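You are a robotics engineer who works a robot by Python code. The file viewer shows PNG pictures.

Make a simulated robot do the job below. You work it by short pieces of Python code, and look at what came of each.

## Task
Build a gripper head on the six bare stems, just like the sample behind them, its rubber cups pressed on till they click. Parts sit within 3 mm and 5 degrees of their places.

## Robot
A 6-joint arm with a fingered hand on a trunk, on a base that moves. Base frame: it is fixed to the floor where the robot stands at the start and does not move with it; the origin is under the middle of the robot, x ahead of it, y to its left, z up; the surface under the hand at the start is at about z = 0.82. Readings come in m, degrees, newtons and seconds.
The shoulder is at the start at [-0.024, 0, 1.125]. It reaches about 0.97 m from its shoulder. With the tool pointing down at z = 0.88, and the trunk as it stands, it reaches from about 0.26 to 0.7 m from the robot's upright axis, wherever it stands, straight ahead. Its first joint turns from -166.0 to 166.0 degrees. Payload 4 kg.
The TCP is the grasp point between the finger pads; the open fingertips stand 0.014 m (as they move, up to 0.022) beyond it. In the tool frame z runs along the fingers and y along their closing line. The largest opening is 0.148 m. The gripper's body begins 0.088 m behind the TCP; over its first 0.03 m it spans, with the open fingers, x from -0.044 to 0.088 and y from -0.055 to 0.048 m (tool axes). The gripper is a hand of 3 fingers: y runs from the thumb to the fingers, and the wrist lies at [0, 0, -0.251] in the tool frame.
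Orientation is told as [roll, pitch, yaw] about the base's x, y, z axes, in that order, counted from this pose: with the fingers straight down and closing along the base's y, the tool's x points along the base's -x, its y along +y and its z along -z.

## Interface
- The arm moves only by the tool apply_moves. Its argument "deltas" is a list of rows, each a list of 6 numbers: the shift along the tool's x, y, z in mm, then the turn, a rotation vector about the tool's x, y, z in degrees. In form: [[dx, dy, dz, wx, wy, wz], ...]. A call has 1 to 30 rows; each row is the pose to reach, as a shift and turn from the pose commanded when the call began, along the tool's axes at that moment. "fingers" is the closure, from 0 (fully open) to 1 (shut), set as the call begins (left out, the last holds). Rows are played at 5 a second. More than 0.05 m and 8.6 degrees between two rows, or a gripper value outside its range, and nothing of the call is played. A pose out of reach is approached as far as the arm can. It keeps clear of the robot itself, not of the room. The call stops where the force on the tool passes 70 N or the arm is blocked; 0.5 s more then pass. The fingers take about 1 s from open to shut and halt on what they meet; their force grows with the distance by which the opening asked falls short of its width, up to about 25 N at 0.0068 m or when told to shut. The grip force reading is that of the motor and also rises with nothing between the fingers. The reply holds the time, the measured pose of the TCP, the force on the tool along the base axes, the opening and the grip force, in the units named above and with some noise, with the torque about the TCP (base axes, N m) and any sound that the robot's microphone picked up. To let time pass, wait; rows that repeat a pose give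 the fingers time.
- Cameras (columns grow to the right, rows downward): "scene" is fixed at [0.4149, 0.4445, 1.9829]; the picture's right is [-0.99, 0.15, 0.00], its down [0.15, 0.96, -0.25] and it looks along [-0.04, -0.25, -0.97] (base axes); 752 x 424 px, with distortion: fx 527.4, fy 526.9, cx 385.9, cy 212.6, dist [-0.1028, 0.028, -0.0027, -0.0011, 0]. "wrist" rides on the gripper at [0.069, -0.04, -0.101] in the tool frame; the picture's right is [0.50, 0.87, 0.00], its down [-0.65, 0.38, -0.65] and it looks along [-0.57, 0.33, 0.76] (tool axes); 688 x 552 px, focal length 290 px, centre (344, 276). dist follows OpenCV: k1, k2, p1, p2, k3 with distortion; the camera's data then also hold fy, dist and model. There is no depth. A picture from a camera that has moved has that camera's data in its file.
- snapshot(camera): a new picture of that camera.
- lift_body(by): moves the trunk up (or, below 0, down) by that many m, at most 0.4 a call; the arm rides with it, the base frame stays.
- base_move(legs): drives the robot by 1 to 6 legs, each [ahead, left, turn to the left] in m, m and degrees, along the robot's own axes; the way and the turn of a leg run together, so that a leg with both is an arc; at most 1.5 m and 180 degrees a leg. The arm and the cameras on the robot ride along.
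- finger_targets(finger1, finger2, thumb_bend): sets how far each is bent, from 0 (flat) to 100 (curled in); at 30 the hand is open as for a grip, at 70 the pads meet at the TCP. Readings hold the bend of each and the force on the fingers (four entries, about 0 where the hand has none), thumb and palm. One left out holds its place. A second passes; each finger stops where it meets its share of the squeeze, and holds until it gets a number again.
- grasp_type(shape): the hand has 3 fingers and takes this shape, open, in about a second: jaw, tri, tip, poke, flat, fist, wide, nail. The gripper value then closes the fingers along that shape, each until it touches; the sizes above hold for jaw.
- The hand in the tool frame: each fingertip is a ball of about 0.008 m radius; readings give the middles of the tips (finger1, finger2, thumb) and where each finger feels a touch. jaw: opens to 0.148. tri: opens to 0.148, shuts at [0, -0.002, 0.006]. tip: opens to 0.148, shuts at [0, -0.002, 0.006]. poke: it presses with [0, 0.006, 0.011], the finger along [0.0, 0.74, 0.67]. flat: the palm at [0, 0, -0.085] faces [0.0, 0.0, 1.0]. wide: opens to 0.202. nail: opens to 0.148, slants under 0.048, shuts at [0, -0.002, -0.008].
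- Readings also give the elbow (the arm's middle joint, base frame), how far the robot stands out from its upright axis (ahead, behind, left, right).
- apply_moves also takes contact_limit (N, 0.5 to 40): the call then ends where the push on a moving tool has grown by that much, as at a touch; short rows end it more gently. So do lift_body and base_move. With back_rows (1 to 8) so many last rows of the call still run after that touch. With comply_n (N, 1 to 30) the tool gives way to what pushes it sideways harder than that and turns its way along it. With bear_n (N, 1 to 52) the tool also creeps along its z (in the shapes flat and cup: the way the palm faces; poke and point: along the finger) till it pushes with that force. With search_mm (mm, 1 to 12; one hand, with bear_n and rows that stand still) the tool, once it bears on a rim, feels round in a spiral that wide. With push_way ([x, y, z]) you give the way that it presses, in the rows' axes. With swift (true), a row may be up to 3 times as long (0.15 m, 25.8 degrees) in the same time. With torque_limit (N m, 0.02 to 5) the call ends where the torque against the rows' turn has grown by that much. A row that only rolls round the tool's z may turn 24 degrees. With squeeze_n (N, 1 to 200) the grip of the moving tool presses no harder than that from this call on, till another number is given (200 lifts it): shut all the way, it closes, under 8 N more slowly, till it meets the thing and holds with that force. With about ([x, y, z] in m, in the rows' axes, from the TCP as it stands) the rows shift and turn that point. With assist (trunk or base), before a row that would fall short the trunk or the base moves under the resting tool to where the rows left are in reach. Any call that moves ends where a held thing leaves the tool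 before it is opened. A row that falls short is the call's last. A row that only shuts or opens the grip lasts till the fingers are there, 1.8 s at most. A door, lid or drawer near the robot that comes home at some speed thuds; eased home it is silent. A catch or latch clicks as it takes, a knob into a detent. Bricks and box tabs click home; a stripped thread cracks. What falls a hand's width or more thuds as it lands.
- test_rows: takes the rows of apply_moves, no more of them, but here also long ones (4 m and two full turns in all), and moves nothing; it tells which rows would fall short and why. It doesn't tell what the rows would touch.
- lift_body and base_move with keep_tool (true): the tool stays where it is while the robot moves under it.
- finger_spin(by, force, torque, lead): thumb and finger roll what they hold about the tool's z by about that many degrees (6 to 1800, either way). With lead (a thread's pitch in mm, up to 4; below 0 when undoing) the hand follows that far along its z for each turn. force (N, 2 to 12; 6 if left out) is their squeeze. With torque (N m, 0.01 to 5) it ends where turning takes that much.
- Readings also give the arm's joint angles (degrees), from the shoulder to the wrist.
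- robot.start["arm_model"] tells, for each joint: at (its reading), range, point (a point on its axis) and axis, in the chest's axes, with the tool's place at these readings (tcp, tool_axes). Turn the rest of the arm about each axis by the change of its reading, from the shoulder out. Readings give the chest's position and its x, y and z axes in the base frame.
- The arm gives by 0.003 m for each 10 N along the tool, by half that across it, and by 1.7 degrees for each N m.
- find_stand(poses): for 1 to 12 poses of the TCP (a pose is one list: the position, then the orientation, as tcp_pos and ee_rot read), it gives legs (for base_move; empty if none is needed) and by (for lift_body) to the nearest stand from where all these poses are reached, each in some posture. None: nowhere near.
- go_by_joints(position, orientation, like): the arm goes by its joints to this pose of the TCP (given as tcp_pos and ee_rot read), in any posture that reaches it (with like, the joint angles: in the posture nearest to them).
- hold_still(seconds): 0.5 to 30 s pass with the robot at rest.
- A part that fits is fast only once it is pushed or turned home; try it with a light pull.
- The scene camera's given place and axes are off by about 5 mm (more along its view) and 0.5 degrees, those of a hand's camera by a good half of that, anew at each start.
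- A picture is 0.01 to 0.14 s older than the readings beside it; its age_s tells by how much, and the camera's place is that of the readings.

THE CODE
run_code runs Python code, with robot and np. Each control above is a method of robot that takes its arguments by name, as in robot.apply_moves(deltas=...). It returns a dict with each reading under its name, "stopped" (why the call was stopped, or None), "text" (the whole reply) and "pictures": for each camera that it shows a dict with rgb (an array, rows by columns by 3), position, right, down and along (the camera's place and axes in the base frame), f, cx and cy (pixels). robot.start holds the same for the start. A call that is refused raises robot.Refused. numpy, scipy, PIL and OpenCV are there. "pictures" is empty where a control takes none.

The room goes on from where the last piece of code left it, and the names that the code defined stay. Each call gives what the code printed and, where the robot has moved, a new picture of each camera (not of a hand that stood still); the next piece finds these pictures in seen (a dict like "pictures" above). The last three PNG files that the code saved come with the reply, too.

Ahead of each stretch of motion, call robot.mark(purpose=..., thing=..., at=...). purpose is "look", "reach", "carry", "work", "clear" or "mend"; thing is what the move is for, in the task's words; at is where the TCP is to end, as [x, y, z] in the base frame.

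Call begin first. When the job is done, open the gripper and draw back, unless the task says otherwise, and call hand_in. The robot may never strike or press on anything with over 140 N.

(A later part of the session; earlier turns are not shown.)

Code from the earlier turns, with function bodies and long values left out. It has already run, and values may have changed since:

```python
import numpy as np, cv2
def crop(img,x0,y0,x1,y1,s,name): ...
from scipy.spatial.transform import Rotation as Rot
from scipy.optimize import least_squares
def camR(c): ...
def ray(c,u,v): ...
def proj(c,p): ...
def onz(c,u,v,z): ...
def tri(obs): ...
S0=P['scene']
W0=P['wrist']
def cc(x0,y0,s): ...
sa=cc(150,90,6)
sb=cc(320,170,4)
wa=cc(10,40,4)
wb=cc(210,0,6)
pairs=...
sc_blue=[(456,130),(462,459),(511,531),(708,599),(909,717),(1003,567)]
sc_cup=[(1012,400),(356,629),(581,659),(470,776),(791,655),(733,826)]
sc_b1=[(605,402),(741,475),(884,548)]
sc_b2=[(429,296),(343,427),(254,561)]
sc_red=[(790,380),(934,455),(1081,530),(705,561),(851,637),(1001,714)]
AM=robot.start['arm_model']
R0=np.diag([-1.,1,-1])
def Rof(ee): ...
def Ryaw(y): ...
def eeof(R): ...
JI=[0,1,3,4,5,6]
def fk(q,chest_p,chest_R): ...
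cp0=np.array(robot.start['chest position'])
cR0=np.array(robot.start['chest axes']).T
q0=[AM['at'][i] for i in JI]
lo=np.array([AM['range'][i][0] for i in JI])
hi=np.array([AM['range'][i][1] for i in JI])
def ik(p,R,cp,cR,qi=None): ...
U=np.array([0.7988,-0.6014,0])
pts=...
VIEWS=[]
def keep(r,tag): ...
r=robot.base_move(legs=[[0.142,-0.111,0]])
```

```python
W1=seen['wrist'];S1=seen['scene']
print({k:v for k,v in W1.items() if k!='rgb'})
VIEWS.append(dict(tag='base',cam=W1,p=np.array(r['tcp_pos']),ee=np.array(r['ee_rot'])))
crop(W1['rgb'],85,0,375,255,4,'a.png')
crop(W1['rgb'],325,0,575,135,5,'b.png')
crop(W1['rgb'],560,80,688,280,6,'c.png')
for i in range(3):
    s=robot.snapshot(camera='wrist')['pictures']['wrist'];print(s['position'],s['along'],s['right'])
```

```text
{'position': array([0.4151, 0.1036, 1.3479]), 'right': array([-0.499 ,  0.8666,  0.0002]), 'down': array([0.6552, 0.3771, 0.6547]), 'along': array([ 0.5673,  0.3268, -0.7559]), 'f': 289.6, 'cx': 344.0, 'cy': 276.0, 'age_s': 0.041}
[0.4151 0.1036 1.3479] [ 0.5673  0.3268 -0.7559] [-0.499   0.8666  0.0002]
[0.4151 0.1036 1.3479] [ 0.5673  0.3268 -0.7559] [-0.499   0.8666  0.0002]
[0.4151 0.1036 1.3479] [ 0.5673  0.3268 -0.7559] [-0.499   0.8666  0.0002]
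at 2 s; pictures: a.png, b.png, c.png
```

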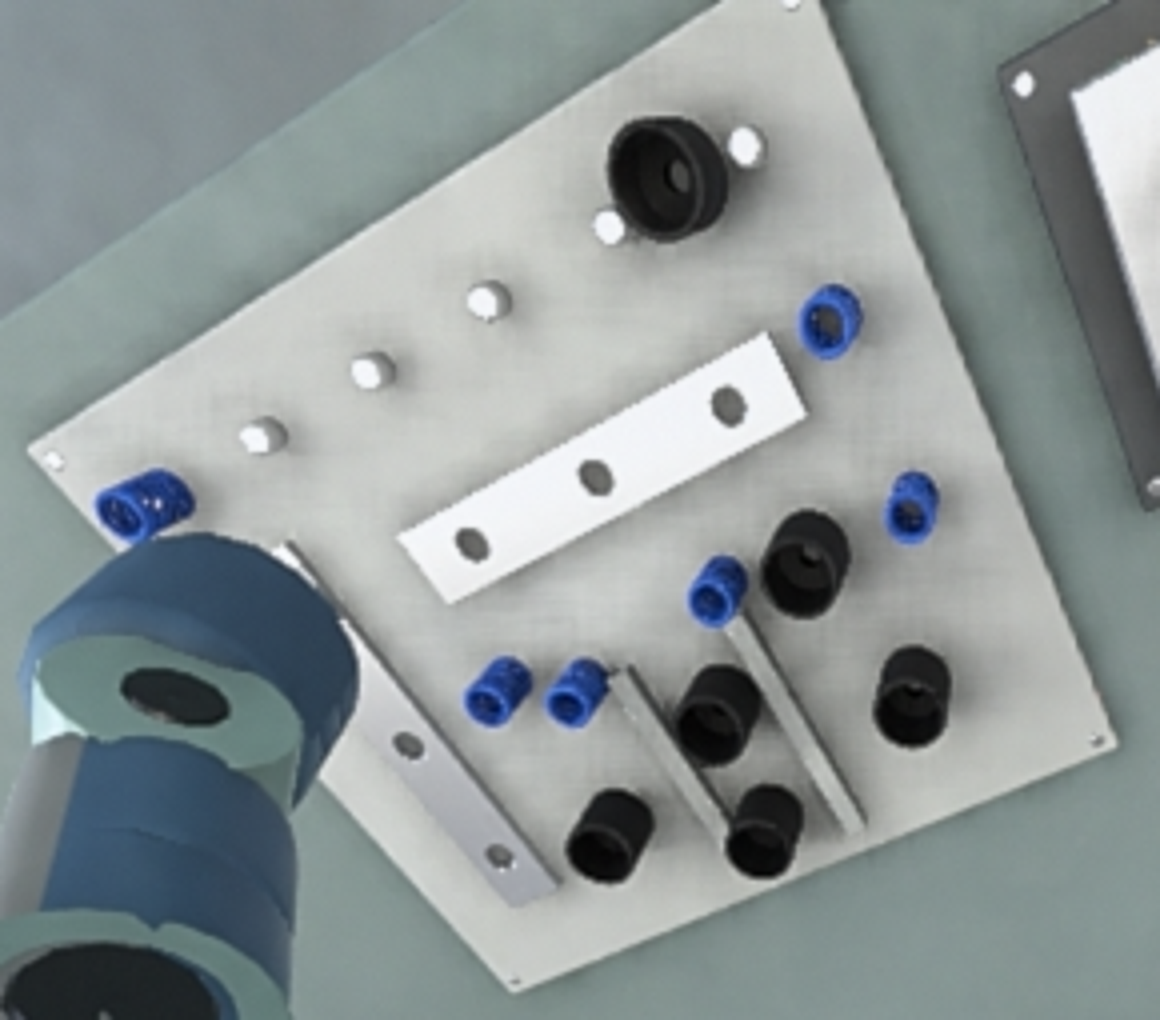

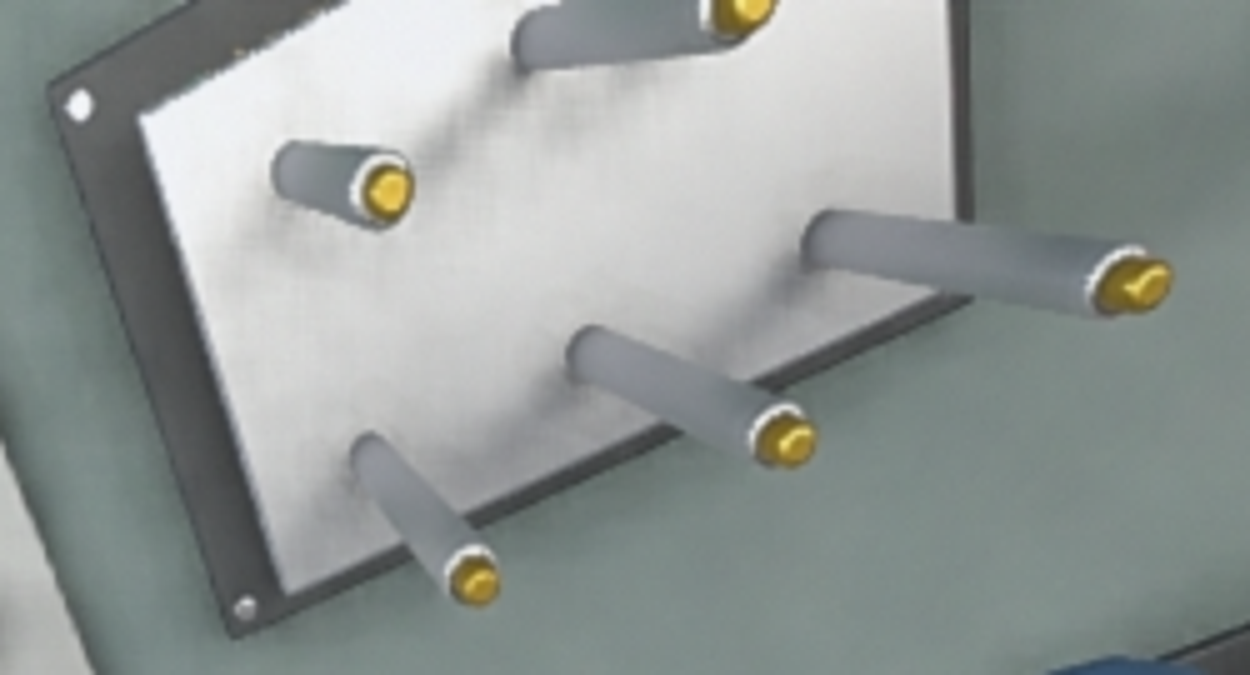

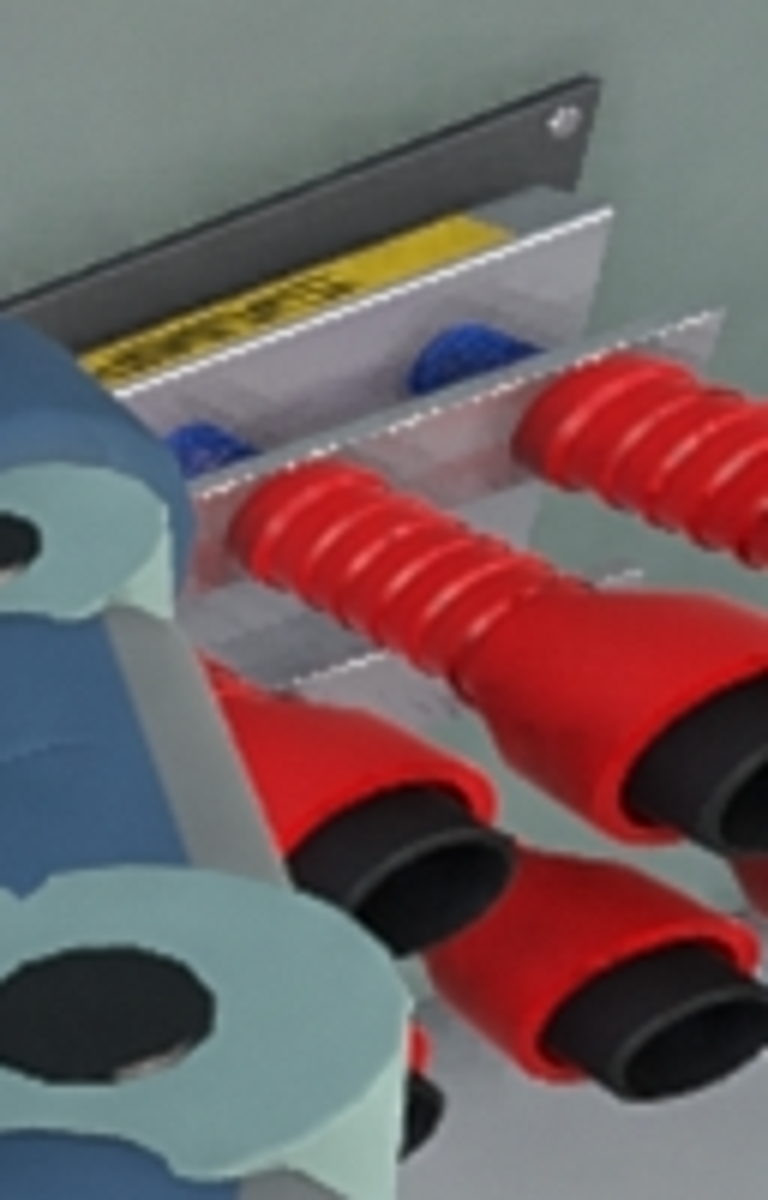

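```python
w1a=cc(85,0,4);w1b=cc(325,0,5)
OBS={} # name -> list of (viewkey,u,v)
CAMS={'S':S1,'W0':W0,'W1':W1}
def add(n,k,uv): OBS.setdefault(n,[]).append((k,float(uv[0]),float(uv[1])))
ren={'stem top A1':'A1','stem top A3':'A3','stem top B1':'B1','stem top B2':'B2','stem top B3':'B3'}
for k,(a,b) in pairs.items():
    n=ren.get(k,k)
    if k in('rail end',): continue
    add(n,'S',a);add(n,'W0',b)
add('A2','W0',wb(459,567))
for n,uv in {'A1':(390,191),'B1':(478,583),'B2':(795,443),'B3':(1150,285),'base screw A1':(79,104)}.items(): add(n,'W1',w1b(*uv))
add('base screw B1','W1',w1b(245,607));add('base screw B1','S',sb(41,306))
add('plate c A1','W1',w1b(138,116));add('plate c A1','W0',wb(143,517))
add('plate c B1','W1',w1b(286,596));add('plate c B1','S',sb(65,293))
for n,uv in {'tray c2':(1118,745),'tray c3':(27,447),'bar1 hole':(729,405),'blue1 top':(121,515),'blue2 top':(826,329),'blue3 top':(910,517),'cup1 top':(657,182),'cup top':(909,709),'peg':(484,301)}.items(): add(n,'W1',w1a(*uv))
for n,(a,b) in {'tray c4':((44,659),(514,994)),'b1h1':((605,402),(472,544)),'b1h2':((741,475),(596,478)),'b2h2':((343,427),(408,745)),'b2h3':((254,561),(500,856)),
 'blue4 top':((708,599),(711,603)),'blue5 top':((511,531),(570,704)),'blue6 top':((462,459),(489,703)),
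 'cupB':((356,629),(602,850)),'cupC':((581,659),(712,730)),'cupD':((470,776),(760,846)),'cupE':((791,655),(800,577))}.items():
    add(n,'S',sa(*a));add(n,'W1',w1a(*b))
def corr(c,x):
    # x: rotvec (rad) and shift (m) in the camera's own axes
    d=dict(c);Rc=camR(c);Rn=Rot.from_rotvec(x[:3]).as_matrix().T@Rc
    d['right'],d['down'],d['along']=Rn;d['position']=np.array(c['position'])+Rc.T@x[3:6];return d
XW=np.zeros(6);XS=np.zeros(6);PT={}
def bundle(verbose=True,sig_pose=(0.0004,0.0006)):
    global XW,XS,PT,DV
    names=[n for n in OBS if len(OBS[n])>1]
    wk=[k for k in CAMS if k!='S']
    p0=[tri([(CAMS[k],u,v) for k,u,v in OBS[n]])[0] for n in names]
    x0=np.r_[XW,XS,np.zeros(6*len(wk)),np.ravel(p0)]
    def cams(x):
        C={'S':corr(CAMS['S'],x[6:12])}
        for i,k in enumerate(wk): C[k]=corr(corr(CAMS[k],x[12+6*i:18+6*i]),x[:6])
        return C
    def f(x):
        C=cams(x);pp=x[12+6*len(wk):].reshape(-1,3);res=[]
        for n,p in zip(names,pp):
            for k,u,v in OBS[n]: res+=list((proj(C[k],p)-[u,v])/0.35)
        res+=list(x[:3]/0.005)+list(x[3:6]/0.003)+list(x[6:9]/0.009)+list(x[9:12]/0.006)
        for i in range(len(wk)): res+=list(x[12+6*i:15+6*i]/sig_pose[1])+list(x[15+6*i:18+6*i]/sig_pose[0])
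        return np.array(res)
    s=least_squares(f,x0,loss='soft_l1',x_scale=1e-3)
    x=s.x;XW=x[:6];XS=x[6:12];C=cams(x);DV={k:x[12+6*i:18+6*i] for i,k in enumerate(wk)}
    cov=np.linalg.inv(s.jac.T@s.jac);sd=np.sqrt(np.diag(cov))
    PT=dict(zip(names,x[12+6*len(wk):].reshape(-1,3)))
    print('XW',np.degrees(XW[:3]),XW[3:]*1000,'sd',np.degrees(sd[:3]),sd[3:6]*1000);print('XS',np.degrees(XS[:3]),XS[3:]*1000)
    if verbose:
        for j,n in enumerate(names): print(n,PT[n],np.round(sd[12+6*len(wk)+3*j:][:3]*1000,1),[(k,round(float(np.linalg.norm(proj(C[k],PT[n])-[u,v])),1)) for k,u,v in OBS[n]])
    return C
crop(S1['rgb'],320,175,460,305,8,'a.png')
C=bundle()
```

```text
XW [-0.0504  0.2047  0.2048] [-1.1773  0.9182 -0.5897] sd [0.2502 0.2245 0.1986] [3.134  3.014  2.9226]
XS [ 0.118   0.2483 -0.3526] [4.5089 4.5748 3.8666]
A1 [0.3969 0.1535 1.0179] [3.4 3.6 3.4] [('S', 0.4), ('W0', 0.2), ('W1', 0.2)]
A3 [0.2973 0.2277 1.0198] [3.4 3.6 4.2] [('S', 0.1), ('W0', 0.0)]
B1 [0.4376 0.2076 1.0171] [3.4 3.6 3.5] [('S', 0.3), ('W0', 0.2), ('W1', 0.1)]
B2 [0.3878 0.2447 1.0182] [3.4 3.6 3.4] [('S', 0.2), ('W0', 0.0), ('W1', 0.1)]
B3 [0.3381 0.2818 1.0187] [3.4 3.6 3.5] [('S', 0.4), ('W0', 0.1), ('W1', 0.2)]
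plate c A3 [0.2568 0.2261 0.867 ] [3.7 3.9 5.6] [('S', 0.1), ('W0', 0.0)]
plate c B3 [0.3267 0.3207 0.8666] [3.8 4.  4.7] [('S', 0.2), ('W0', 0.1)]
base screw A1 [0.4132 0.0986 0.8273] [3.8 4.1 4.3] [('S', 0.1), ('W0', 0.1), ('W1', 0.0)]
base screw A3 [0.2419 0.227  0.8292] [3.9 4.  6.1] [('S', 0.1), ('W0', 0.0)]
base screw B3 [0.3214 0.3343 0.8273] [3.9 4.1 5. ] [('S', 0.0), ('W0', 0.0)]
tray c1 [0.4221 0.0206 0.8256] [3.9 4.3 5.6] [('S', 0.7), ('W0', 0.2)]
tray c2 [0.5939 0.2521 0.8269] [4.  4.2 4.5] [('S', 0.4), ('W0', 0.2), ('W1', 0.1)]
tray c3 [ 0.7063 -0.1918  0.8262] [4.4 4.7 5.3] [('S', 0.2), ('W0', 0.3), ('W1', 0.3)]
bar1 hole [0.5503 0.0465 0.8362] [3.9 4.2 4.6] [('S', 0.2), ('W0', 0.1), ('W1', 0.1)]
bar2 hole [ 0.7172 -0.0847  0.8342] [4.3 4.5 5. ] [('S', 0.5), ('W0', 0.2)]
blue1 top [ 0.6958 -0.1413  0.86  ] [4.2 4.5 4.9] [('S', 0.7), ('W0', 0.0), ('W1', 0.2)]
blue2 top [0.5042 0.0708 0.8625] [3.8 4.  4.4] [('S', 0.3), ('W0', 0.2), ('W1', 0.1)]
blue3 top [0.5443 0.1225 0.8627] [3.8 4.  4.3] [('S', 0.1), ('W0', 0.2), ('W1', 0.2)]
cup1 top [0.493  0.0085 0.8713] [3.8 4.1 4.3] [('S', 0.2), ('W0', 0.1), ('W1', 0.1)]
cup top [0.6119 0.1551 0.8646] [3.9 4.1 4.4] [('S', 0.2), ('W0', 0.2), ('W1', 0.1)]
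peg [ 0.563  -0.0422  0.8374] [4.  4.3 4.8] [('S', 0.8), ('W0', 0.2), ('W1', 0.0)]
red top [0.1822 0.4047 0.9533] [3.7 3.9 4.2] [('S', 0.5), ('W0', 0.1)]
red tray c [0.2515 0.4138 0.8287] [3.9 4.2 5. ] [('S', 0.4), ('W0', 0.2)]
sample cup [0.4024 0.496  1.0505] [3.6 3.7 3.8] [('S', 0.7), ('W0', 0.3)]
sample cup2 [0.4429 0.5485 1.0504] [3.6 3.8 3.9] [('S', 0.1), ('W0', 0.1)]
sample screw [0.4206 0.4433 0.8246] [4.  4.2 4.8] [('S', 0.0), ('W0', 0.0)]
base screw B1 [0.4937 0.2061 0.826 ] [3.9 4.1 4.7] [('W1', 0.2), ('S', 0.3)]
plate c A1 [0.408  0.1127 0.8649] [3.8 4.  4.1] [('W1', 0.1), ('W0', 0.1)]
plate c B1 [0.4791 0.2082 0.8622] [3.8 4.  4.4] [('W1', 0.2), ('S', 0.5)]
tray c4 [0.8777 0.0412 0.8285] [4.7 4.6 5.1] [('S', 0.1), ('W1', 0.1)]
b1h1 [ 0.6516 -0.0288  0.8335] [4.2 4.4 5.5] [('S', 0.1), ('W1', 0.1)]
b1h2 [0.6019 0.0087 0.8332] [4.1 4.3 5.5] [('S', 0.1), ('W1', 0.1)]
b2h2 [ 0.7546 -0.0346  0.8339] [4.5 4.5 5.4] [('S', 0.3), ('W1', 0.2)]
b2h3 [0.7921 0.0155 0.8336] [4.5 4.5 5.1] [('S', 0.1), ('W1', 0.1)]
blue4 top [0.6132 0.067  0.8628] [4.  4.1 5. ] [('S', 0.2), ('W1', 0.1)]
blue5 top [0.6855 0.0281 0.858 ] [4.2 4.3 5.1] [('S', 0.3), ('W1', 0.2)]
blue6 top [ 0.7015 -0.002   0.8597] [4.4 4.4 5.6] [('S', 0.5), ('W1', 0.3)]
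cupB [0.7446 0.0601 0.863 ] [4.4 4.3 5.2] [('S', 0.4), ('W1', 0.4)]
cupC [0.6606 0.0854 0.8692] [4.1 4.2 4.8] [('S', 0.3), ('W1', 0.2)]
cupD [0.7052 0.123  0.8649] [4.4 4.3 5.2] [('S', 0.5), ('W1', 0.4)]
cupE [0.5841 0.0944 0.8682] [3.9 4.1 4.7] [('S', 0.1), ('W1', 0.1)]
at 2 s; pictures: a.png
```

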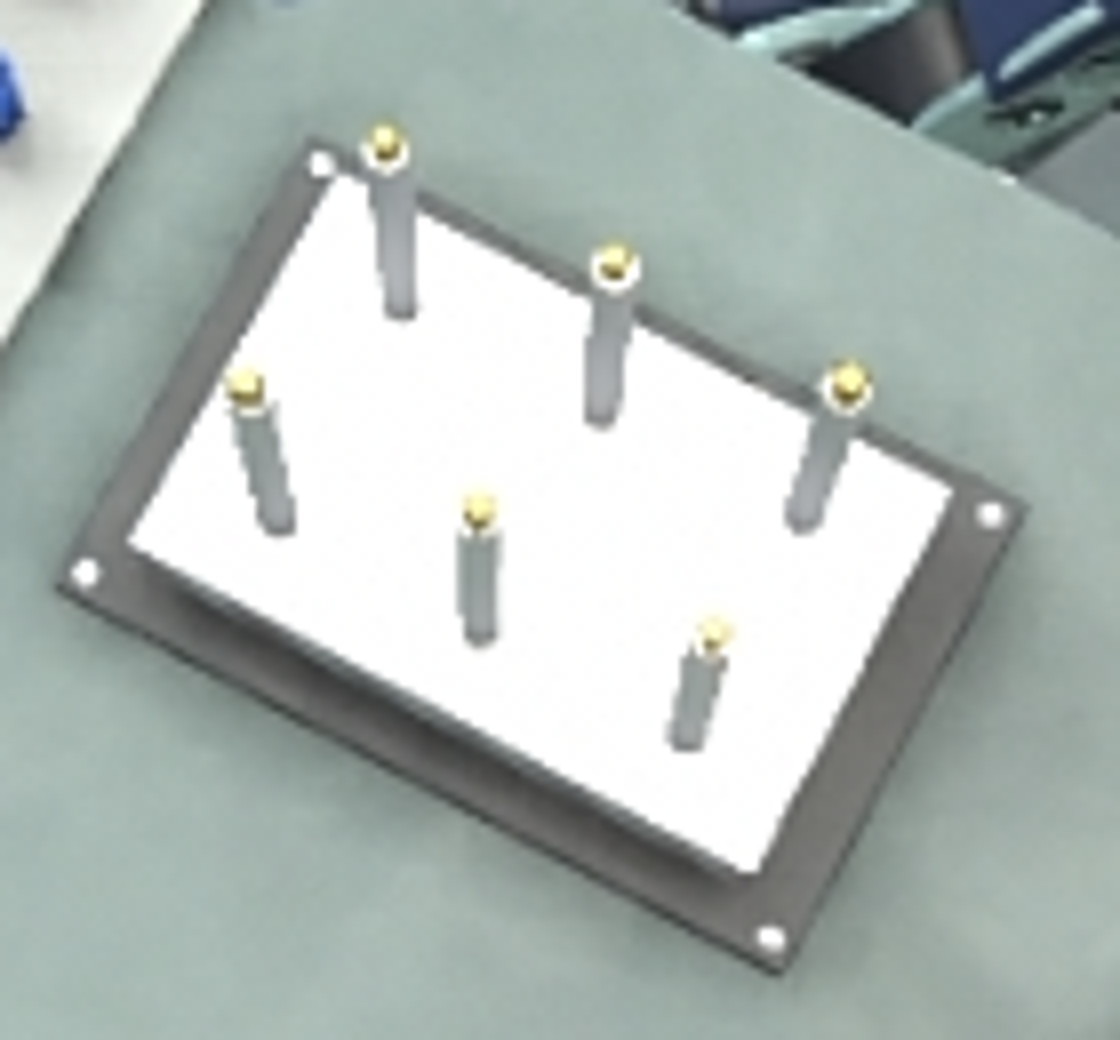

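```python
from scipy.spatial.transform import Slerp
s8=cc(320,175,8)
add('A2','S',s8(615,262))
ST={'r':r}
def pose():
    r=ST['r'];return np.array(r['tcp_pos'],float),Rof(r['ee_rot'])
def rows_from(ps,Rs,p0,R0_):
    return [list(np.round(np.r_[R0_.T@(p-p0)*1000,np.degrees(Rot.from_matrix(R0_.T@R).as_rotvec())],3)) for p,R in zip(ps,Rs)]
def plan(wps,yaw=None,vmax=0.046,wmax=8.0,acc=0.016,rad=0.04,turn=(0,1),Rend=None,vend=None,start=None):
    # wps: positions; corners rounded; turn spread over the fraction 'turn' of the path
    p0,Rs=pose() if start is None else start
    pts=[p0]+[np.array(w,float) for w in wps]
    dense=[pts[0]]
    for i in range(1,len(pts)-1):
        a,b,c=pts[i-1],pts[i],pts[i+1];la=np.linalg.norm(b-a);lc=np.linalg.norm(c-b)
        ri=rad[i-1] if np.ndim(rad) else rad
        s=b-(b-a)/la*min(ri,la*(0.5 if i>1 else 0.9));e=b+(c-b)/lc*min(ri,lc*(0.5 if i<len(pts)-2 else 0.9))
        dense+=list(np.linspace(dense[-1],s,40)[1:])
        dense+=[(1-t)**2*s+2*t*(1-t)*b+t*t*e for t in np.linspace(0,1,30)[1:]]
    dense+=list(np.linspace(dense[-1],pts[-1],60)[1:]);dense=np.array(dense)
    ds=np.linalg.norm(np.diff(dense,axis=0),axis=1);s=np.r_[0,np.cumsum(ds)];L=max(s[-1],1e-6)
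    y0=eeof(Rs)[2]
    if 'yaw' in ST: y0+=360*round((ST['yaw']-y0)/360)
    if yaw is None: yaw=ST.get('yaw',y0)
    tilt0=Rot.from_matrix(Ryaw(y0).T@Rs).as_rotvec()
    tilt1=np.zeros(3) if Rend is None else Rot.from_matrix(Ryaw(yaw).T@Rend).as_rotvec()
    f=np.clip((s/L-turn[0])/(turn[1]-turn[0]),0,1)
    dang=abs(yaw-y0)+np.degrees(np.linalg.norm(tilt1-tilt0))
    # cost in rows of each small step
    cost=np.maximum(ds/vmax,np.diff(f)*dang/wmax);T=np.r_[0,np.cumsum(cost)];Tt=T[-1]
    a=acc/vmax;n=1
    while True:
        k=np.arange(n)+0.5;v=np.minimum(1,np.minimum((k+0.5)*a*1.2,(n-k)*a))
        if v.sum()>=Tt: break
        n+=1
    tt=np.cumsum(v)/v.sum()*Tt
    ps=np.stack([np.interp(tt,T,dense[:,i]) for i in range(3)],1);ff=np.interp(tt,T,f);ps[-1]=pts[-1];ff[-1]=1
    RR=[Ryaw(y0+(yaw-y0)*x)@Rot.from_rotvec(tilt0+(tilt1-tilt0)*x).as_matrix() for x in ff]
    return ps,RR,yaw
KEYS=['time_s','tcp_pos','ee_rot','ft_force','wrist_torque','finger_gap','grip_force','finger forces','fingertips','joint angles']
def show(r,full=False):
    if full: print(r['text']);return
    skip=('shape','elbow','trunk travel','robot x','stands out','chest','bend')
    print(' | '.join(l for l in r['text'].split('\n') if not l.startswith(skip)))
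def play(ps,RR,hold=0,quiet=False,**kw):
    p0,Rs=pose();rows=rows_from(ps,RR,p0,Rs);rows+=[rows[-1]]*hold
    r=robot.apply_moves(deltas=[[float(x) for x in w] for w in rows],**kw);ST['r']=r
    if not quiet: print('rows',len(rows),'err mm',np.round((np.array(r['tcp_pos'])-ps[-1])*1000,1));show(r)
    return r
def go(wps,yaw=None,hold=0,pl={},**kw):
    ps,RR,y=plan(wps,yaw,**pl);r=play(ps,RR,hold,**kw);ST['yaw']=y;return r
def test(wps,yaw=None,pl={}):
    ps,RR,y=plan(wps,yaw,**pl);p0,Rs=pose();rows=rows_from(ps,RR,p0,Rs)
    print(len(rows),robot.test_rows(deltas=[[float(x) for x in w] for w in rows])['text'])
b=PT['blue2 top']
wp=[[b[0],b[1],0.97],[b[0],b[1],0.90]]
test(wp,-37,dict(turn=(0,0.85)))
robot.mark(purpose='reach',thing='first blue spring',at=[b[0],b[1],0.90])
r=go(wp,-37,pl=dict(turn=(0,0.85)),fingers=0.72)
print(r['text']);print(r['pictures'].keys())
```

```text
10 every row is in reach
fingertips at the last pose, as now bent (base frame): [[0.474, 0.146, 0.894], [0.587, 0.061, 0.894], [0.457, 0.005, 0.894]]
rows 10 err mm [1.6 1.1 0.7]
time_s: 4.6 | tcp_pos: [0.5058, 0.0719, 0.9007] | ee_rot: [0.3, -0.1, -36.9] | ft_force: [0.0, -0.4, 0.0] | wrist_torque: [0.03, 0.01, 0.0] | finger_gap: 0.0401 | grip_force: 0.0 | finger forces: [0.0, 0.0, 0.0, 0.1, 0.0, 0.1] | fingertips: [[0.022, 0.0129, 0.0053], [-0.0221, 0.0133, 0.0051], [0.0004, -0.0282, 0.0058]] | joint angles: [-25.3, 23.5, 0.0, 119.2, -6.3, 30.4, -22.6] | joints allow a turn about the tool's z of: [190.0, -150.0]
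time_s: 4.6
tcp_pos: [0.5058, 0.0719, 0.9007]
ee_rot: [0.3, -0.1, -36.9]
ft_force: [0.0, -0.4, 0.0]
wrist_torque: [0.03, 0.01, 0.0]
finger_gap: 0.0401
grip_force: 0.0
shape: jaw
bend: [61.0, 61.0, 58.0]
finger forces: [0.0, 0.0, 0.0, 0.1, 0.0, 0.1]
fingertips: [[0.022, 0.0129, 0.0053], [-0.0221, 0.0133, 0.0051], [0.0004, -0.0282, 0.0058]]
joint angles: [-25.3, 23.5, 0.0, 119.2, -6.3, 30.4, -22.6]
elbow: [0.3224, -0.0343, 1.4287]
joints allow a turn about the tool's z of: [190.0, -150.0]
trunk travel left (down, up): [-0.275, 0.042]
robot x, y, heading: [0.1425, -0.1102, -0.0]
stands out: [0.433, 0.278, 0.337, 0.26]
chest position: [0.0864, -0.1117, 1.1294]
chest axes: [[0.9912, 0.0, -0.1323], [0.0, 1.0, 0.0], [0.1323, 0.0, 0.9912]]
dict_keys([])
at 5 s; pictures: scene, wrist
```

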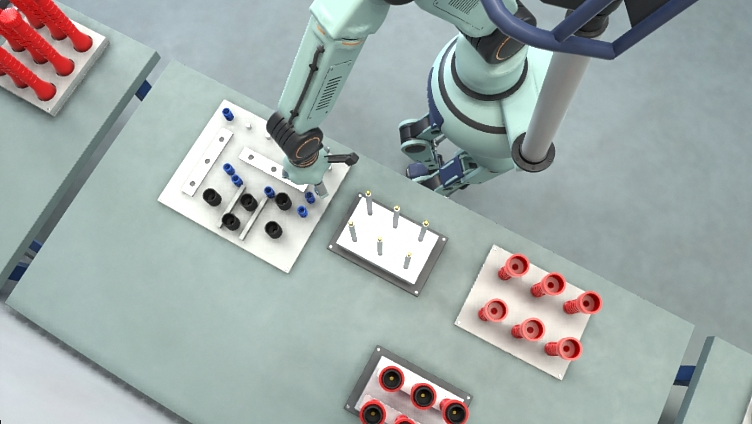

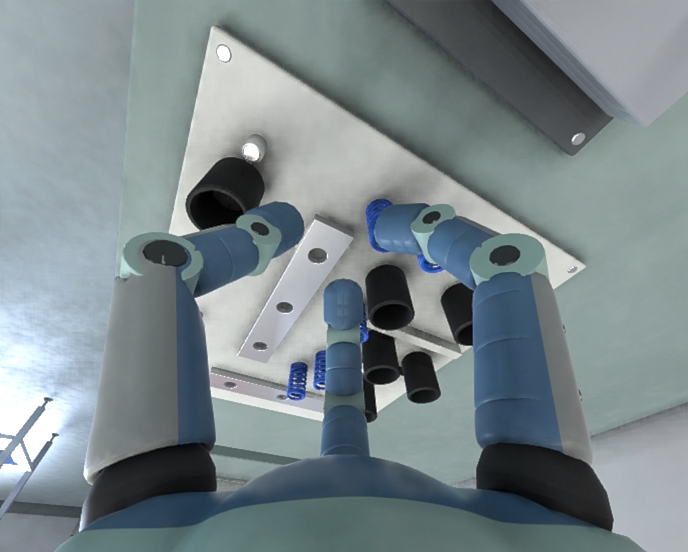

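```python
W2=seen['wrist'];S2=seen['scene'];CAMS['W2']=W2
c=corr(W2,XW)
for n in ['blue2 top','blue3 top','blue6 top','cup1 top','bar1 hole','b1h2','b1h1','base screw B1','tray c2','tray c1','cupE']: print(n,proj(c,PT[n]))
crop(W2['rgb'],180,130,480,420,4,'a.png')
im=np.hstack([S1['rgb'][140:250,260:370],S2['rgb'][140:250,260:370]]);crop(im,0,0,220,110,6,'b.png')
```

```text
blue2 top [342.1542 214.853 ]
blue3 top [433.5817 263.5381]
blue6 top [294.5432 394.6629]
cup1 top [217.5007 217.3999]
bar1 hole [316.3901 257.2303]
b1h2 [283.7651 307.4152]
b1h1 [259.0586 345.7026]
base screw B1 [572.8872 141.5792]
tray c2 [584.4124 268.1161]
tray c1 [212.7482  29.8403]
cupE [389.9097 316.6921]
at 5 s; pictures: a.png, b.png
```

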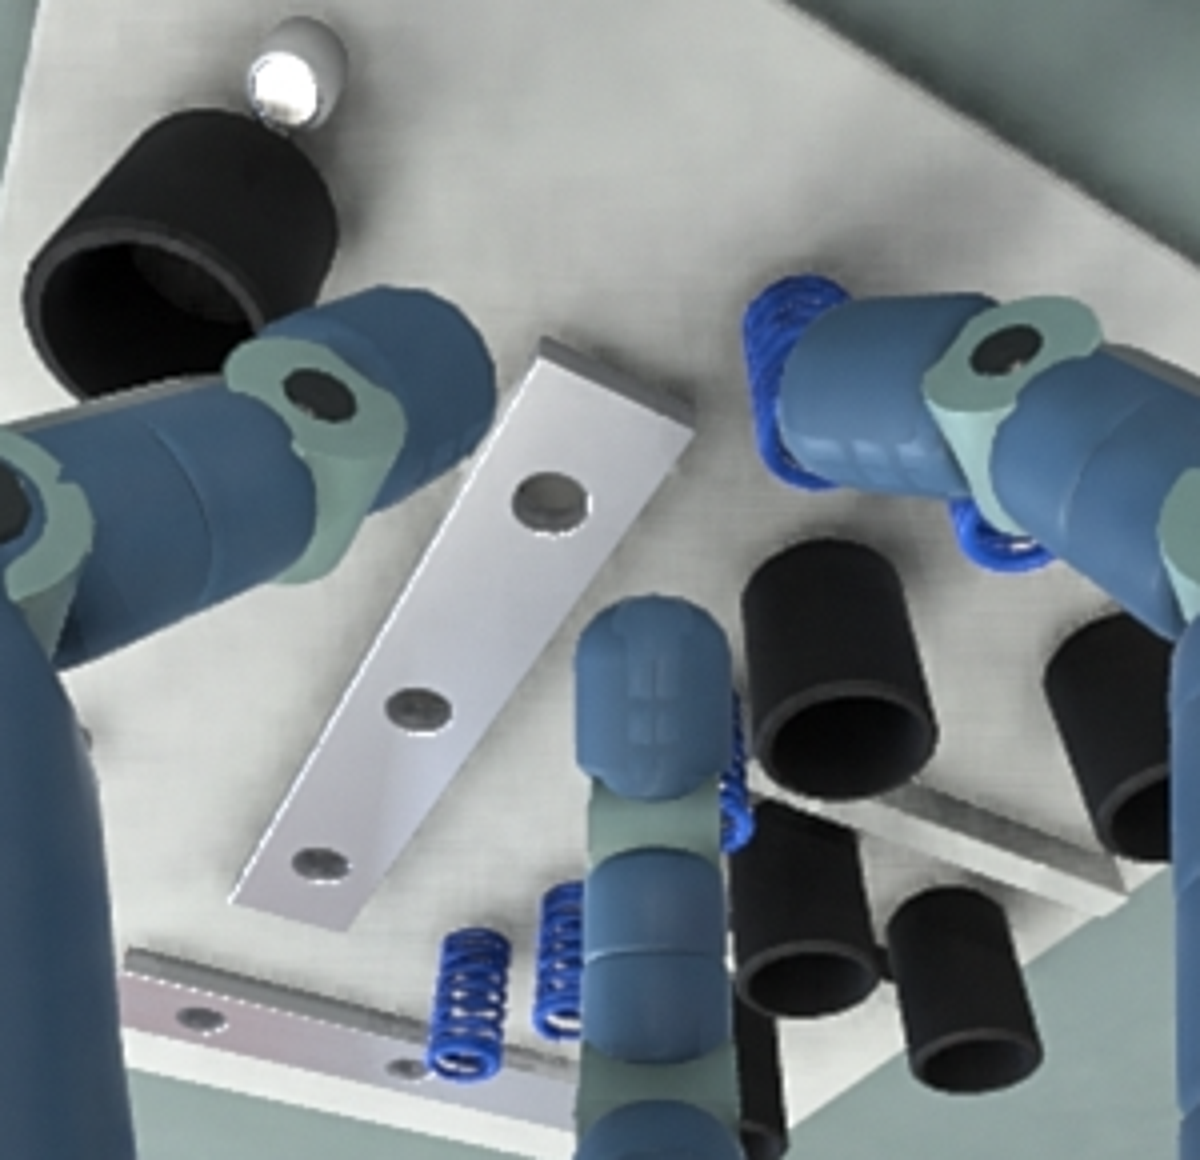

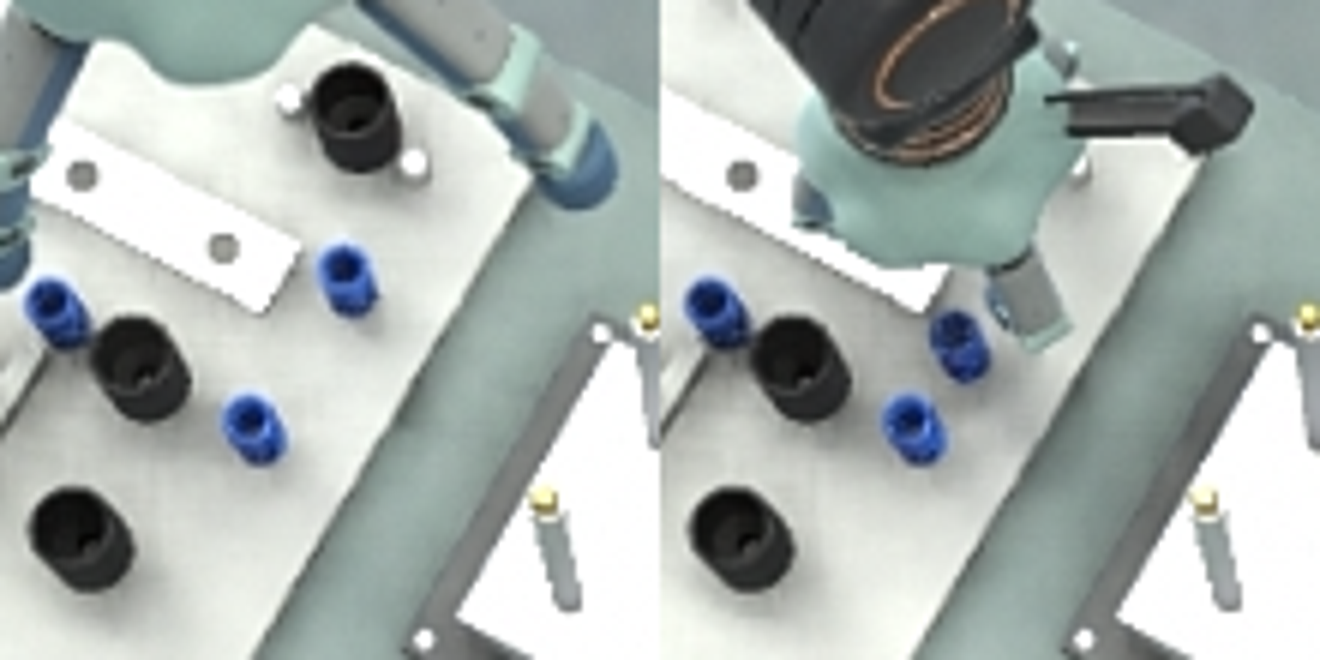

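```python
w2a=cc(180,130,4)
for n,uv in {'bar1 hole':(551,503),'b1h2':(419,710),'b1h1':(321,865),'b2h2':(407,1069),'bar2 hole':(201,1019),'blue6 top':(464,1060),'cupE':(847,741),'cupC':(808,978),'cupD':(975,1062)}.items(): add(n,'W2',w2a(*uv))
add('pegL','W2',w2a(283,88));add('pegL','W1',w1a(745,146));add('pegL','S',sa(1074,465))
add('bar1 cA','W2',w2a(538,358));add('bar1 cA','W1',w1a(766,332))
add('bar1 cB','W2',w2a(695,433));add('bar1 cB','W1',w1a(807,413));add('bar1 cB','W0',wa(736,436))
add('bar1 cC','W2',w2a(229,902));add('bar1 cC','W1',w1a(397,538))
add('bar1 cD','W2',w2a(345,933));add('bar1 cD','W1',w1a(450,604))
crop(W2['rgb'],190,15,250,75,10,'a.png');crop(W2['rgb'],545,110,615,290,6,'b.png');crop(S2['rgb'],290,180,330,225,16,'c.png')
```

```text
at 5 s; pictures: a.png, b.png, c.png
```

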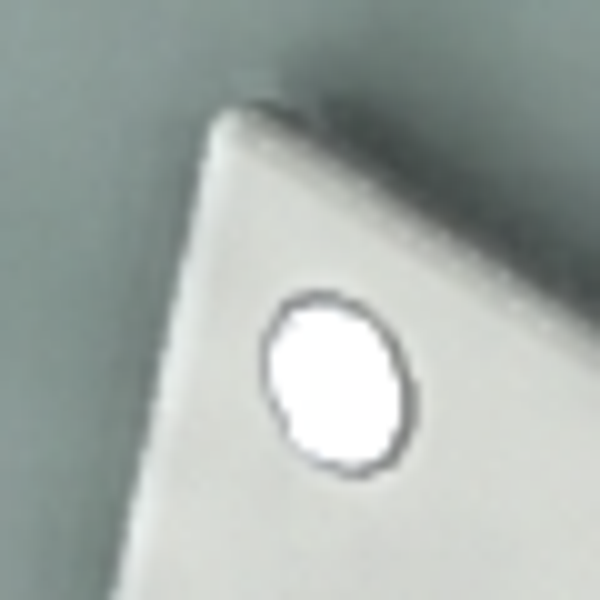

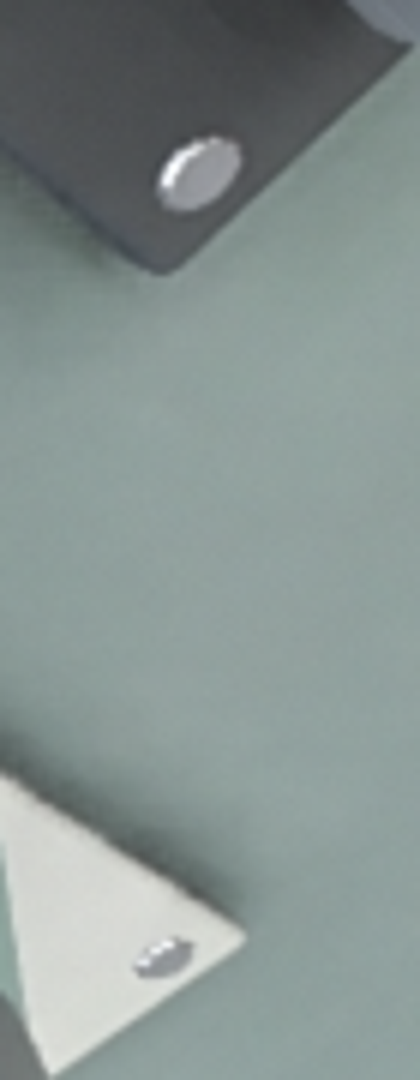

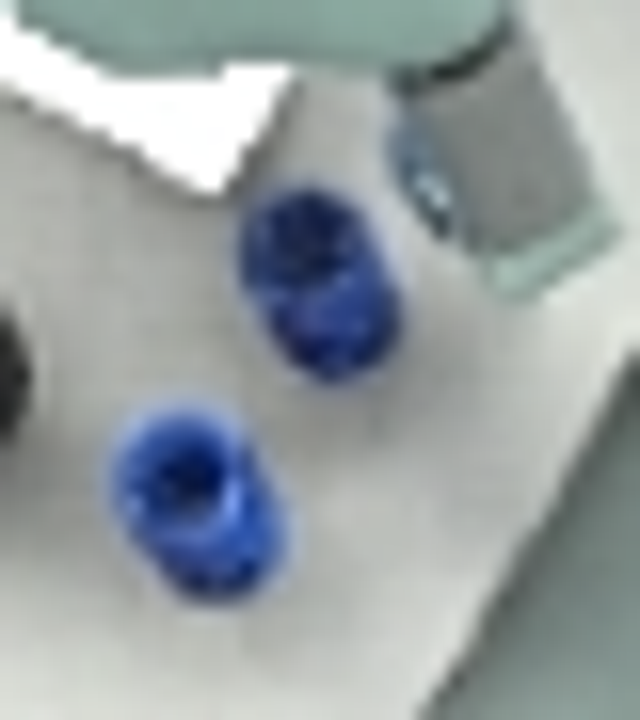

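```python
add('tray screw1','W2',cc(190,15,10)(338,385));add('tray screw1','W0',wa(657,91))
f_=cc(545,110,6)
add('base screw B1','W2',f_(200,175));add('tray c2','W2',f_(247,937));add('tray screw2','W2',f_(164,958));add('tray screw2','W1',w1a(1097,740));add('tray screw2','W0',wa(1064,708))
add('tray c1','W2',cc(190,15,10)(222,110))
C=bundle()
f_=cc(290,180,16)
print('new blue2',onz(C['S'],*f_(306,250),PT['blue3 top'][2]),'blue3',onz(C['S'],*f_(180,478),PT['blue3 top'][2]))
```

```text
XW [0.0077 0.2934 0.2836] [-0.1987  1.6606 -0.3089] sd [0.1705 0.1819 0.1757] [1.8598 2.6779 2.5752]
XS [ 0.0951  0.356  -0.4064] [3.4572 5.3258 5.0175]
A1 [0.3963 0.1552 1.0188] [1.9 1.7 3.3] [('S', 0.4), ('W0', 0.2), ('W1', 0.2)]
A3 [0.2969 0.2291 1.0211] [1.8 1.8 4.1] [('S', 0.1), ('W0', 0.0)]
B1 [0.4369 0.2091 1.018 ] [2.  1.8 3.3] [('S', 0.3), ('W0', 0.2), ('W1', 0.1)]
B2 [0.3872 0.2462 1.0193] [2.  1.8 3.3] [('S', 0.2), ('W0', 0.0), ('W1', 0.1)]
B3 [0.3375 0.2831 1.0201] [2.  1.9 3.3] [('S', 0.4), ('W0', 0.2), ('W1', 0.2)]
plate c A3 [0.2562 0.2278 0.8691] [1.9 1.9 5.2] [('S', 0.1), ('W0', 0.0)]
plate c B3 [0.3259 0.322  0.8684] [2.1 2.  4.3] [('S', 0.2), ('W0', 0.1)]
base screw A1 [0.4122 0.1007 0.8287] [1.9 1.8 3.8] [('S', 0.1), ('W0', 0.1), ('W1', 0.0)]
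base screw A3 [0.2413 0.2286 0.8315] [1.9 1.9 5.6] [('S', 0.1), ('W0', 0.0)]
base screw B3 [0.3206 0.3356 0.8293] [2.2 2.  4.5] [('S', 0.0), ('W0', 0.0)]
tray c1 [0.4214 0.0224 0.8264] [1.9 1.8 3.7] [('S', 0.6), ('W0', 0.5), ('W2', 0.1)]
tray c2 [0.5929 0.2539 0.8269] [2.4 2.  3.3] [('S', 0.5), ('W0', 0.2), ('W1', 0.1), ('W2', 0.0)]
tray c3 [ 0.7047 -0.189   0.8267] [2.7 2.7 4.2] [('S', 0.2), ('W0', 0.3), ('W1', 0.3)]
bar1 hole [0.549  0.0487 0.8369] [2.1 1.9 3.4] [('S', 0.2), ('W0', 0.2), ('W1', 0.1), ('W2', 0.1)]
bar2 hole [ 0.7153 -0.0812  0.8355] [2.6 2.3 3.4] [('S', 0.3), ('W0', 0.6), ('W2', 0.2)]
blue1 top [ 0.6943 -0.1386  0.8604] [2.5 2.4 3.9] [('S', 0.7), ('W0', 0.0), ('W1', 0.2)]
blue2 top [0.5031 0.0728 0.8635] [2.1 1.9 3.9] [('S', 0.4), ('W0', 0.2), ('W1', 0.1)]
blue3 top [0.543  0.1245 0.8638] [2.2 1.9 3.7] [('S', 0.1), ('W0', 0.2), ('W1', 0.2)]
cup1 top [0.492  0.0107 0.8722] [2.  1.9 3.8] [('S', 0.3), ('W0', 0.1), ('W1', 0.1)]
cup top [0.6104 0.157  0.8656] [2.4 2.  3.8] [('S', 0.2), ('W0', 0.2), ('W1', 0.1)]
peg [ 0.5618 -0.0398  0.8382] [2.2 2.1 4. ] [('S', 0.8), ('W0', 0.2), ('W1', 0.0)]
red top [0.1819 0.4057 0.9552] [2.1 2.2 3.9] [('S', 0.5), ('W0', 0.1)]
red tray c [0.2509 0.4149 0.831 ] [2.3 2.2 4.5] [('S', 0.4), ('W0', 0.2)]
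sample cup [0.4017 0.4968 1.0518] [2.5 2.3 3.5] [('S', 0.7), ('W0', 0.3)]
sample cup2 [0.4421 0.5491 1.0517] [2.6 2.4 3.5] [('S', 0.1), ('W0', 0.1)]
sample screw [0.4194 0.4444 0.8265] [2.5 2.2 4.2] [('S', 0.0), ('W0', 0.0)]
A2 [0.3466 0.1921 1.0195] [1.9 1.7 4. ] [('W0', 0.0), ('S', 0.1)]
base screw B1 [0.4924 0.2079 0.8288] [2.1 1.9 3.3] [('W1', 0.3), ('S', 0.3), ('W2', 0.0)]
plate c A1 [0.407  0.1147 0.8662] [1.9 1.8 3.8] [('W1', 0.1), ('W0', 0.1)]
plate c B1 [0.478  0.2099 0.8637] [2.2 1.9 4. ] [('W1', 0.2), ('S', 0.5)]
tray c4 [0.8754 0.0435 0.8291] [3.1 2.6 4.2] [('S', 0.1), ('W1', 0.1)]
b1h1 [ 0.6498 -0.0257  0.8355] [2.4 2.1 3.3] [('S', 0.2), ('W1', 0.2), ('W2', 0.2)]
b1h2 [0.6002 0.0113 0.8352] [2.2 2.  3.3] [('S', 0.1), ('W1', 0.1), ('W2', 0.0)]
b2h2 [ 0.7525 -0.0319  0.8351] [2.7 2.3 3.4] [('S', 0.3), ('W1', 0.3), ('W2', 0.0)]
b2h3 [0.7901 0.0179 0.8343] [2.9 2.4 4.2] [('S', 0.1), ('W1', 0.1)]
blue4 top [0.6118 0.0691 0.8639] [2.4 2.  4.4] [('S', 0.2), ('W1', 0.1)]
blue5 top [0.6839 0.0304 0.8589] [2.7 2.2 4.5] [('S', 0.3), ('W1', 0.2)]
blue6 top [0.6997 0.0007 0.8609] [2.5 2.1 3.3] [('S', 0.6), ('W1', 0.2), ('W2', 0.1)]
cupB [0.7428 0.0623 0.8638] [3.  2.3 4.5] [('S', 0.4), ('W1', 0.4)]
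cupC [0.6597 0.0872 0.8684] [2.4 2.  3.2] [('S', 0.3), ('W1', 0.3), ('W2', 0.1)]
cupD [0.7022 0.1254 0.8687] [2.7 2.1 3.3] [('S', 0.6), ('W1', 0.5), ('W2', 0.0)]
cupE [0.5829 0.0965 0.8686] [2.2 1.9 3.2] [('S', 0.1), ('W1', 0.0), ('W2', 0.0)]
pegL [0.4727 0.0272 0.843 ] [2. 2. 4.] [('W2', 0.2), ('W1', 0.3), ('S', 0.6)]
bar1 cA [0.5199 0.052  0.8371] [2.2 1.9 3.7] [('W2', 0.1), ('W1', 0.2)]
bar1 cB [0.5365 0.0757 0.8382] [2.2 1.8 3.5] [('W2', 0.1), ('W1', 0.2), ('W0', 0.4)]
bar1 cC [ 0.6627 -0.0533  0.8349] [2.5 2.2 3.4] [('W2', 0.0), ('W1', 0.1)]
bar1 cD [ 0.6784 -0.0284  0.8358] [2.6 2.2 3.4] [('W2', 0.1), ('W1', 0.2)]
tray screw1 [0.4316 0.0246 0.8291] [1.9 1.8 3.8] [('W2', 0.0), ('W0', 0.1)]
tray screw2 [0.5952 0.2442 0.8271] [2.4 2.1 3.3] [('W2', 0.2), ('W1', 0.3), ('W0', 0.5)]
new blue2 [0.5233 0.0951 0.8638] blue3 [0.5439 0.125  0.8638]
at 5 s; pictures: none, as the robot has not moved
```

```python
# camera in the tool frame
def toolcam(r,c):
    p=np.array(r['tcp_pos']);R=Rof(r['ee_rot'])
    d=dict(c);d['position']=R.T@(np.array(c['position'])-p)
    for k in('right','down','along'): d[k]=R.T@np.array(c[k])
    return d
print({k:v for k,v in toolcam(ST['r'],W2).items() if k!='rgb'})
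print({k:v for k,v in toolcam(robot.start,W0).items() if k!='rgb'})
TC0=dict(position=np.array([0.0693,-0.04,-0.101]),right=np.array([.5,.866,0]),down=np.array([-.6547,.378,-.6547]),along=np.array([-.567,.3273,.7559]),f=289.6,cx=344.,cy=276.)
TC=corr(TC0,XW)
def onplane(c,u,v,n,d0):
    o,d=ray(c,u,v);return o+d*(d0-n@o)/(n@d)
n1=np.array([.5,-.866,0]);e1=np.array([.866,.5,0])
for nm,uv,off in [('f1 dist joint',(431.3,217),.009),('f1 mid joint',(504,256),.011),('tip inner',w2a(779,400),0),('tip low',w2a(850,297),0),('tip back',w2a(985,295),0),('dj outer',w2a(1090,310),0.0),('mid outer',(543,240),0),('prox outer',(592,450),0),('prox inner',(477,440),0),('prox inner2',(474,290),0)]:
    p=onplane(TC,*uv,n1,off);print('f1',nm,'r %.1f z %.1f'%(p@e1*1000,p[2]*1000))
nt=np.array([1.,0,0])
for nm,uv,off in [('dist joint',(259.5,228.5),.009),('mid joint',(166,253),.011),('tip inner',w2a(495,390),0),('tip low',w2a(400,288),0),('mid outer',(122,255),0),('prox outer',(85,470),0),('prox inner',(215,440),0)]:
    p=onplane(TC,*uv,nt,off);print('th',nm,'r %.1f z %.1f'%(-p[1]*1000,p[2]*1000))
for t in ST['r']['fingertips']: print(proj(TC,t))
c=C['W2']
def dist(c,a,b,z): return 1000*np.linalg.norm(onz(c,*a,z)-onz(c,*b,z))
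print('cup OD',dist(c,w2a(757,745),w2a(938,735),0.8686),'ID',dist(c,w2a(773,745),w2a(920,737),0.8686))
print('spring OD',dist(c,w2a(427,1060),w2a(502,1060),0.861),'ID',dist(c,w2a(441,1060),w2a(488,1060),0.861))
print('hole',dist(c,w2a(512,503),w2a(590,503),0.836))
for k in 'AB': print('stem base dia',dist(C['W1'],w1b(1120,245),w1b(1110,316),1.008))
```

```text
{'position': array([ 0.0684, -0.0394, -0.1004]), 'right': array([0.5017, 0.8651, 0.0019]), 'down': array([-0.6547,  0.3811, -0.6527]), 'along': array([-0.5653,  0.3263,  0.7576]), 'f': 289.6, 'cx': 344.0, 'cy': 276.0, 'age_s': 0.016}
{'position': array([ 0.0699, -0.0395, -0.101 ]), 'right': array([ 0.5015,  0.8651, -0.0006]), 'down': array([-0.6531,  0.3781, -0.656 ]), 'along': array([-0.5674,  0.3294,  0.7546]), 'f': 289.6, 'cx': 344.0, 'cy': 276.0, 'age_s': 0.034}
f1 f1 dist joint r 40.9 z -12.5
f1 f1 mid joint r 52.4 z -45.1
f1 tip inner r 16.7 z 11.5
f1 tip low r 27.6 z 25.9
f1 tip back r 41.5 z 12.6
f1 dj outer r 49.7 z 1.2
f1 mid outer r 65.6 z -33.8
f1 prox outer r 48.6 z -84.8
f1 prox inner r 31.0 z -79.9
f1 prox inner2 r 43.2 z -42.5
th dist joint r 37.9 z -17.1
th mid joint r 55.8 z -45.5
th tip inner r 20.5 z 10.8
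th tip low r 33.8 z 22.5
th mid outer r 66.9 z -40.9
th prox outer r 48.7 z -87.1
th prox inner r 30.4 z -79.4
[394.1253 228.7401]
[343.8709 293.1717]
[286.0643 224.8447]
cup OD 31.187225798411156 ID 25.351948478938024
spring OD 18.66705301100407 ID 11.698017320612376
hole 13.920828894851981
stem base dia 11.11530686160938
stem base dia 11.11530686160938
at 5 s; pictures: none, as the robot has not moved
```

```python
for nm,uv,off in [('f1 dist joint',(553,173),.009),('f1 mid joint',(576,249),.011)]:
    p=onplane(TC,*uv,n1,off);print('open',nm,'r %.1f z %.1f'%(p@e1*1000,p[2]*1000))
def finger_pts(gap):
    out=[];t=(gap-0.040)/0.108
    for ang,dr in((30,-0.0025),(150,-0.0025),(-90,0)):
        e=np.array([np.cos(np.radians(ang)),np.sin(np.radians(ang)),0]);z=np.array([0,0,1.])
        J=[(gap/2+0.008+dr,0.006,0.0095),(0.041+t*0.036,-0.014-t*0.003,0.0105),(0.055+t*0.010,-0.045,0.0125),(0.038,-0.088,0.012)]
        for a,b in zip(J[:-1],J[1:]):
            for s in np.linspace(0,1,8):
                q=np.array(a)*(1-s)+np.array(b)*s;out.append(np.r_[e*q[0]+z*q[1],q[2]])
    return np.array(out)
def clear(p,yaw,gap,obst,ret=False):
    F=finger_pts(gap);Q=F[:,:3]@Ryaw(yaw).T+p;best=(1,None)
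    for n,(x,y,rad,zt) in obst.items():
        dh=np.maximum(np.hypot(Q[:,0]-x,Q[:,1]-y)-rad,0);dz=np.maximum(Q[:,2]-zt,0)
        d=(np.hypot(dh,dz)-F[:,3]).min()
        if d<best[0]: best=(d,n)
    return best if ret else best[0]
ZS,ZC=0.862,0.869
OB={}
for n in ['blue1','blue3','blue4','blue5','blue6']: OB[n]=[*PT[n+' top'][:2],0.0095,ZS]
OB['blue2']=[0.5229,0.0949,0.0095,ZS]
for n,k in {'cupA':'cup1 top','cupB':'cupB','cupC':'cupC','cupD':'cupD','cupE':'cupE','cupF':'cup top'}.items(): OB[n]=[*PT[k][:2],0.016,ZC]
def scan(n,z,gap,excl=()):
    ob={k:v for k,v in OB.items() if k!=n and k not in excl}
    print(n,[(y,round(1000*clear(np.r_[OB[n][:2],z],y,gap,ob))) for y in range(-100,21,8)])
for n in ['blue2','blue3','blue4','blue5','blue6']: scan(n,0.859,0.034)
scan('blue3',0.859,0.034,['blue2'])
```

```text
open f1 dist joint r 76.6 z -18.6
open f1 mid joint r 65.0 z -51.0
blue2 [(-100, -10), (-92, -10), (-84, -10), (-76, -7), (-68, -3), (-60, 1), (-52, 3), (-44, -1), (-36, -3), (-28, -4), (-20, -3), (-12, -1), (-4, -2), (4, -6), (12, -9), (20, -10)]
blue3 [(-100, 2), (-92, -3), (-84, -8), (-76, -10), (-68, -10), (-60, -10), (-52, -9), (-44, -10), (-36, -10), (-28, -10), (-20, -10), (-12, -6), (-4, -1), (4, 3), (12, 7), (20, 2)]
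blue4 [(-100, -4), (-92, 0), (-84, 5), (-76, 8), (-68, 7), (-60, 3), (-52, -1), (-44, -6), (-36, -10), (-28, -10), (-20, -10), (-12, -10), (-4, -10), (4, -10), (12, -9), (20, -4)]
blue5 [(-100, -10), (-92, -10), (-84, -10), (-76, -10), (-68, -6), (-60, -2), (-52, 0), (-44, -2), (-36, -3), (-28, -2), (-20, 1), (-12, 3), (-4, -1), (4, -6), (12, -10), (20, -10)]
blue6 [(-100, 8), (-92, 9), (-84, 8), (-76, 4), (-68, 0), (-60, -4), (-52, -8), (-44, -10), (-36, -10), (-28, -10), (-20, -10), (-12, -8), (-4, -4), (4, 0), (12, 4), (20, 8)]
blue3 [(-100, 2), (-92, -3), (-84, -8), (-76, -10), (-68, -10), (-60, -10), (-52, -9), (-44, -7), (-36, -2), (-28, 3), (-20, 8), (-12, 9), (-4, 9), (4, 10), (12, 7), (20, 2)]
at 5 s; pictures: none, as the robot has not moved
```

```python
def clos(g): return float(np.clip(0.72+(0.0401-g)/0.1478*1.03,0,1))
def tcp_for(xy,z,yaw,off=(0,-0.0015)):
    return np.r_[xy[0],xy[1],z]-Ryaw(yaw)@np.r_[off,0]
t=tcp_for(OB['blue2'],0.886,-53)
robot.mark(purpose='reach',thing='first blue spring',at=list(t))
r=go([t],-53,pl=dict(wmax=7),fingers=clos(0.033))
```

```text
rows 5 err mm [ 0.4  0.8 -1.1]
time_s: 6.0 | tcp_pos: [0.5245, 0.0966, 0.8849] | ee_rot: [-0.3, -0.1, -53.1] | ft_force: [0.0, 0.5, 0.4] | wrist_torque: [-0.03, -0.03, -0.01] | finger_gap: 0.0344 | grip_force: 0.0 | finger forces: [0.0, 0.0, 0.1, 0.1, 0.0, 0.1] | fingertips: [[0.0214, 0.0125, 0.0042], [-0.0228, 0.0117, 0.0058], [0.0, -0.0247, 0.0055]] | joint angles: [-27.2, 28.1, 0.0, 113.6, -7.1, 31.9, -3.9] | joints allow a turn about the tool's z of: [170.0, -160.0]
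at 6 s; pictures: scene, wrist
```

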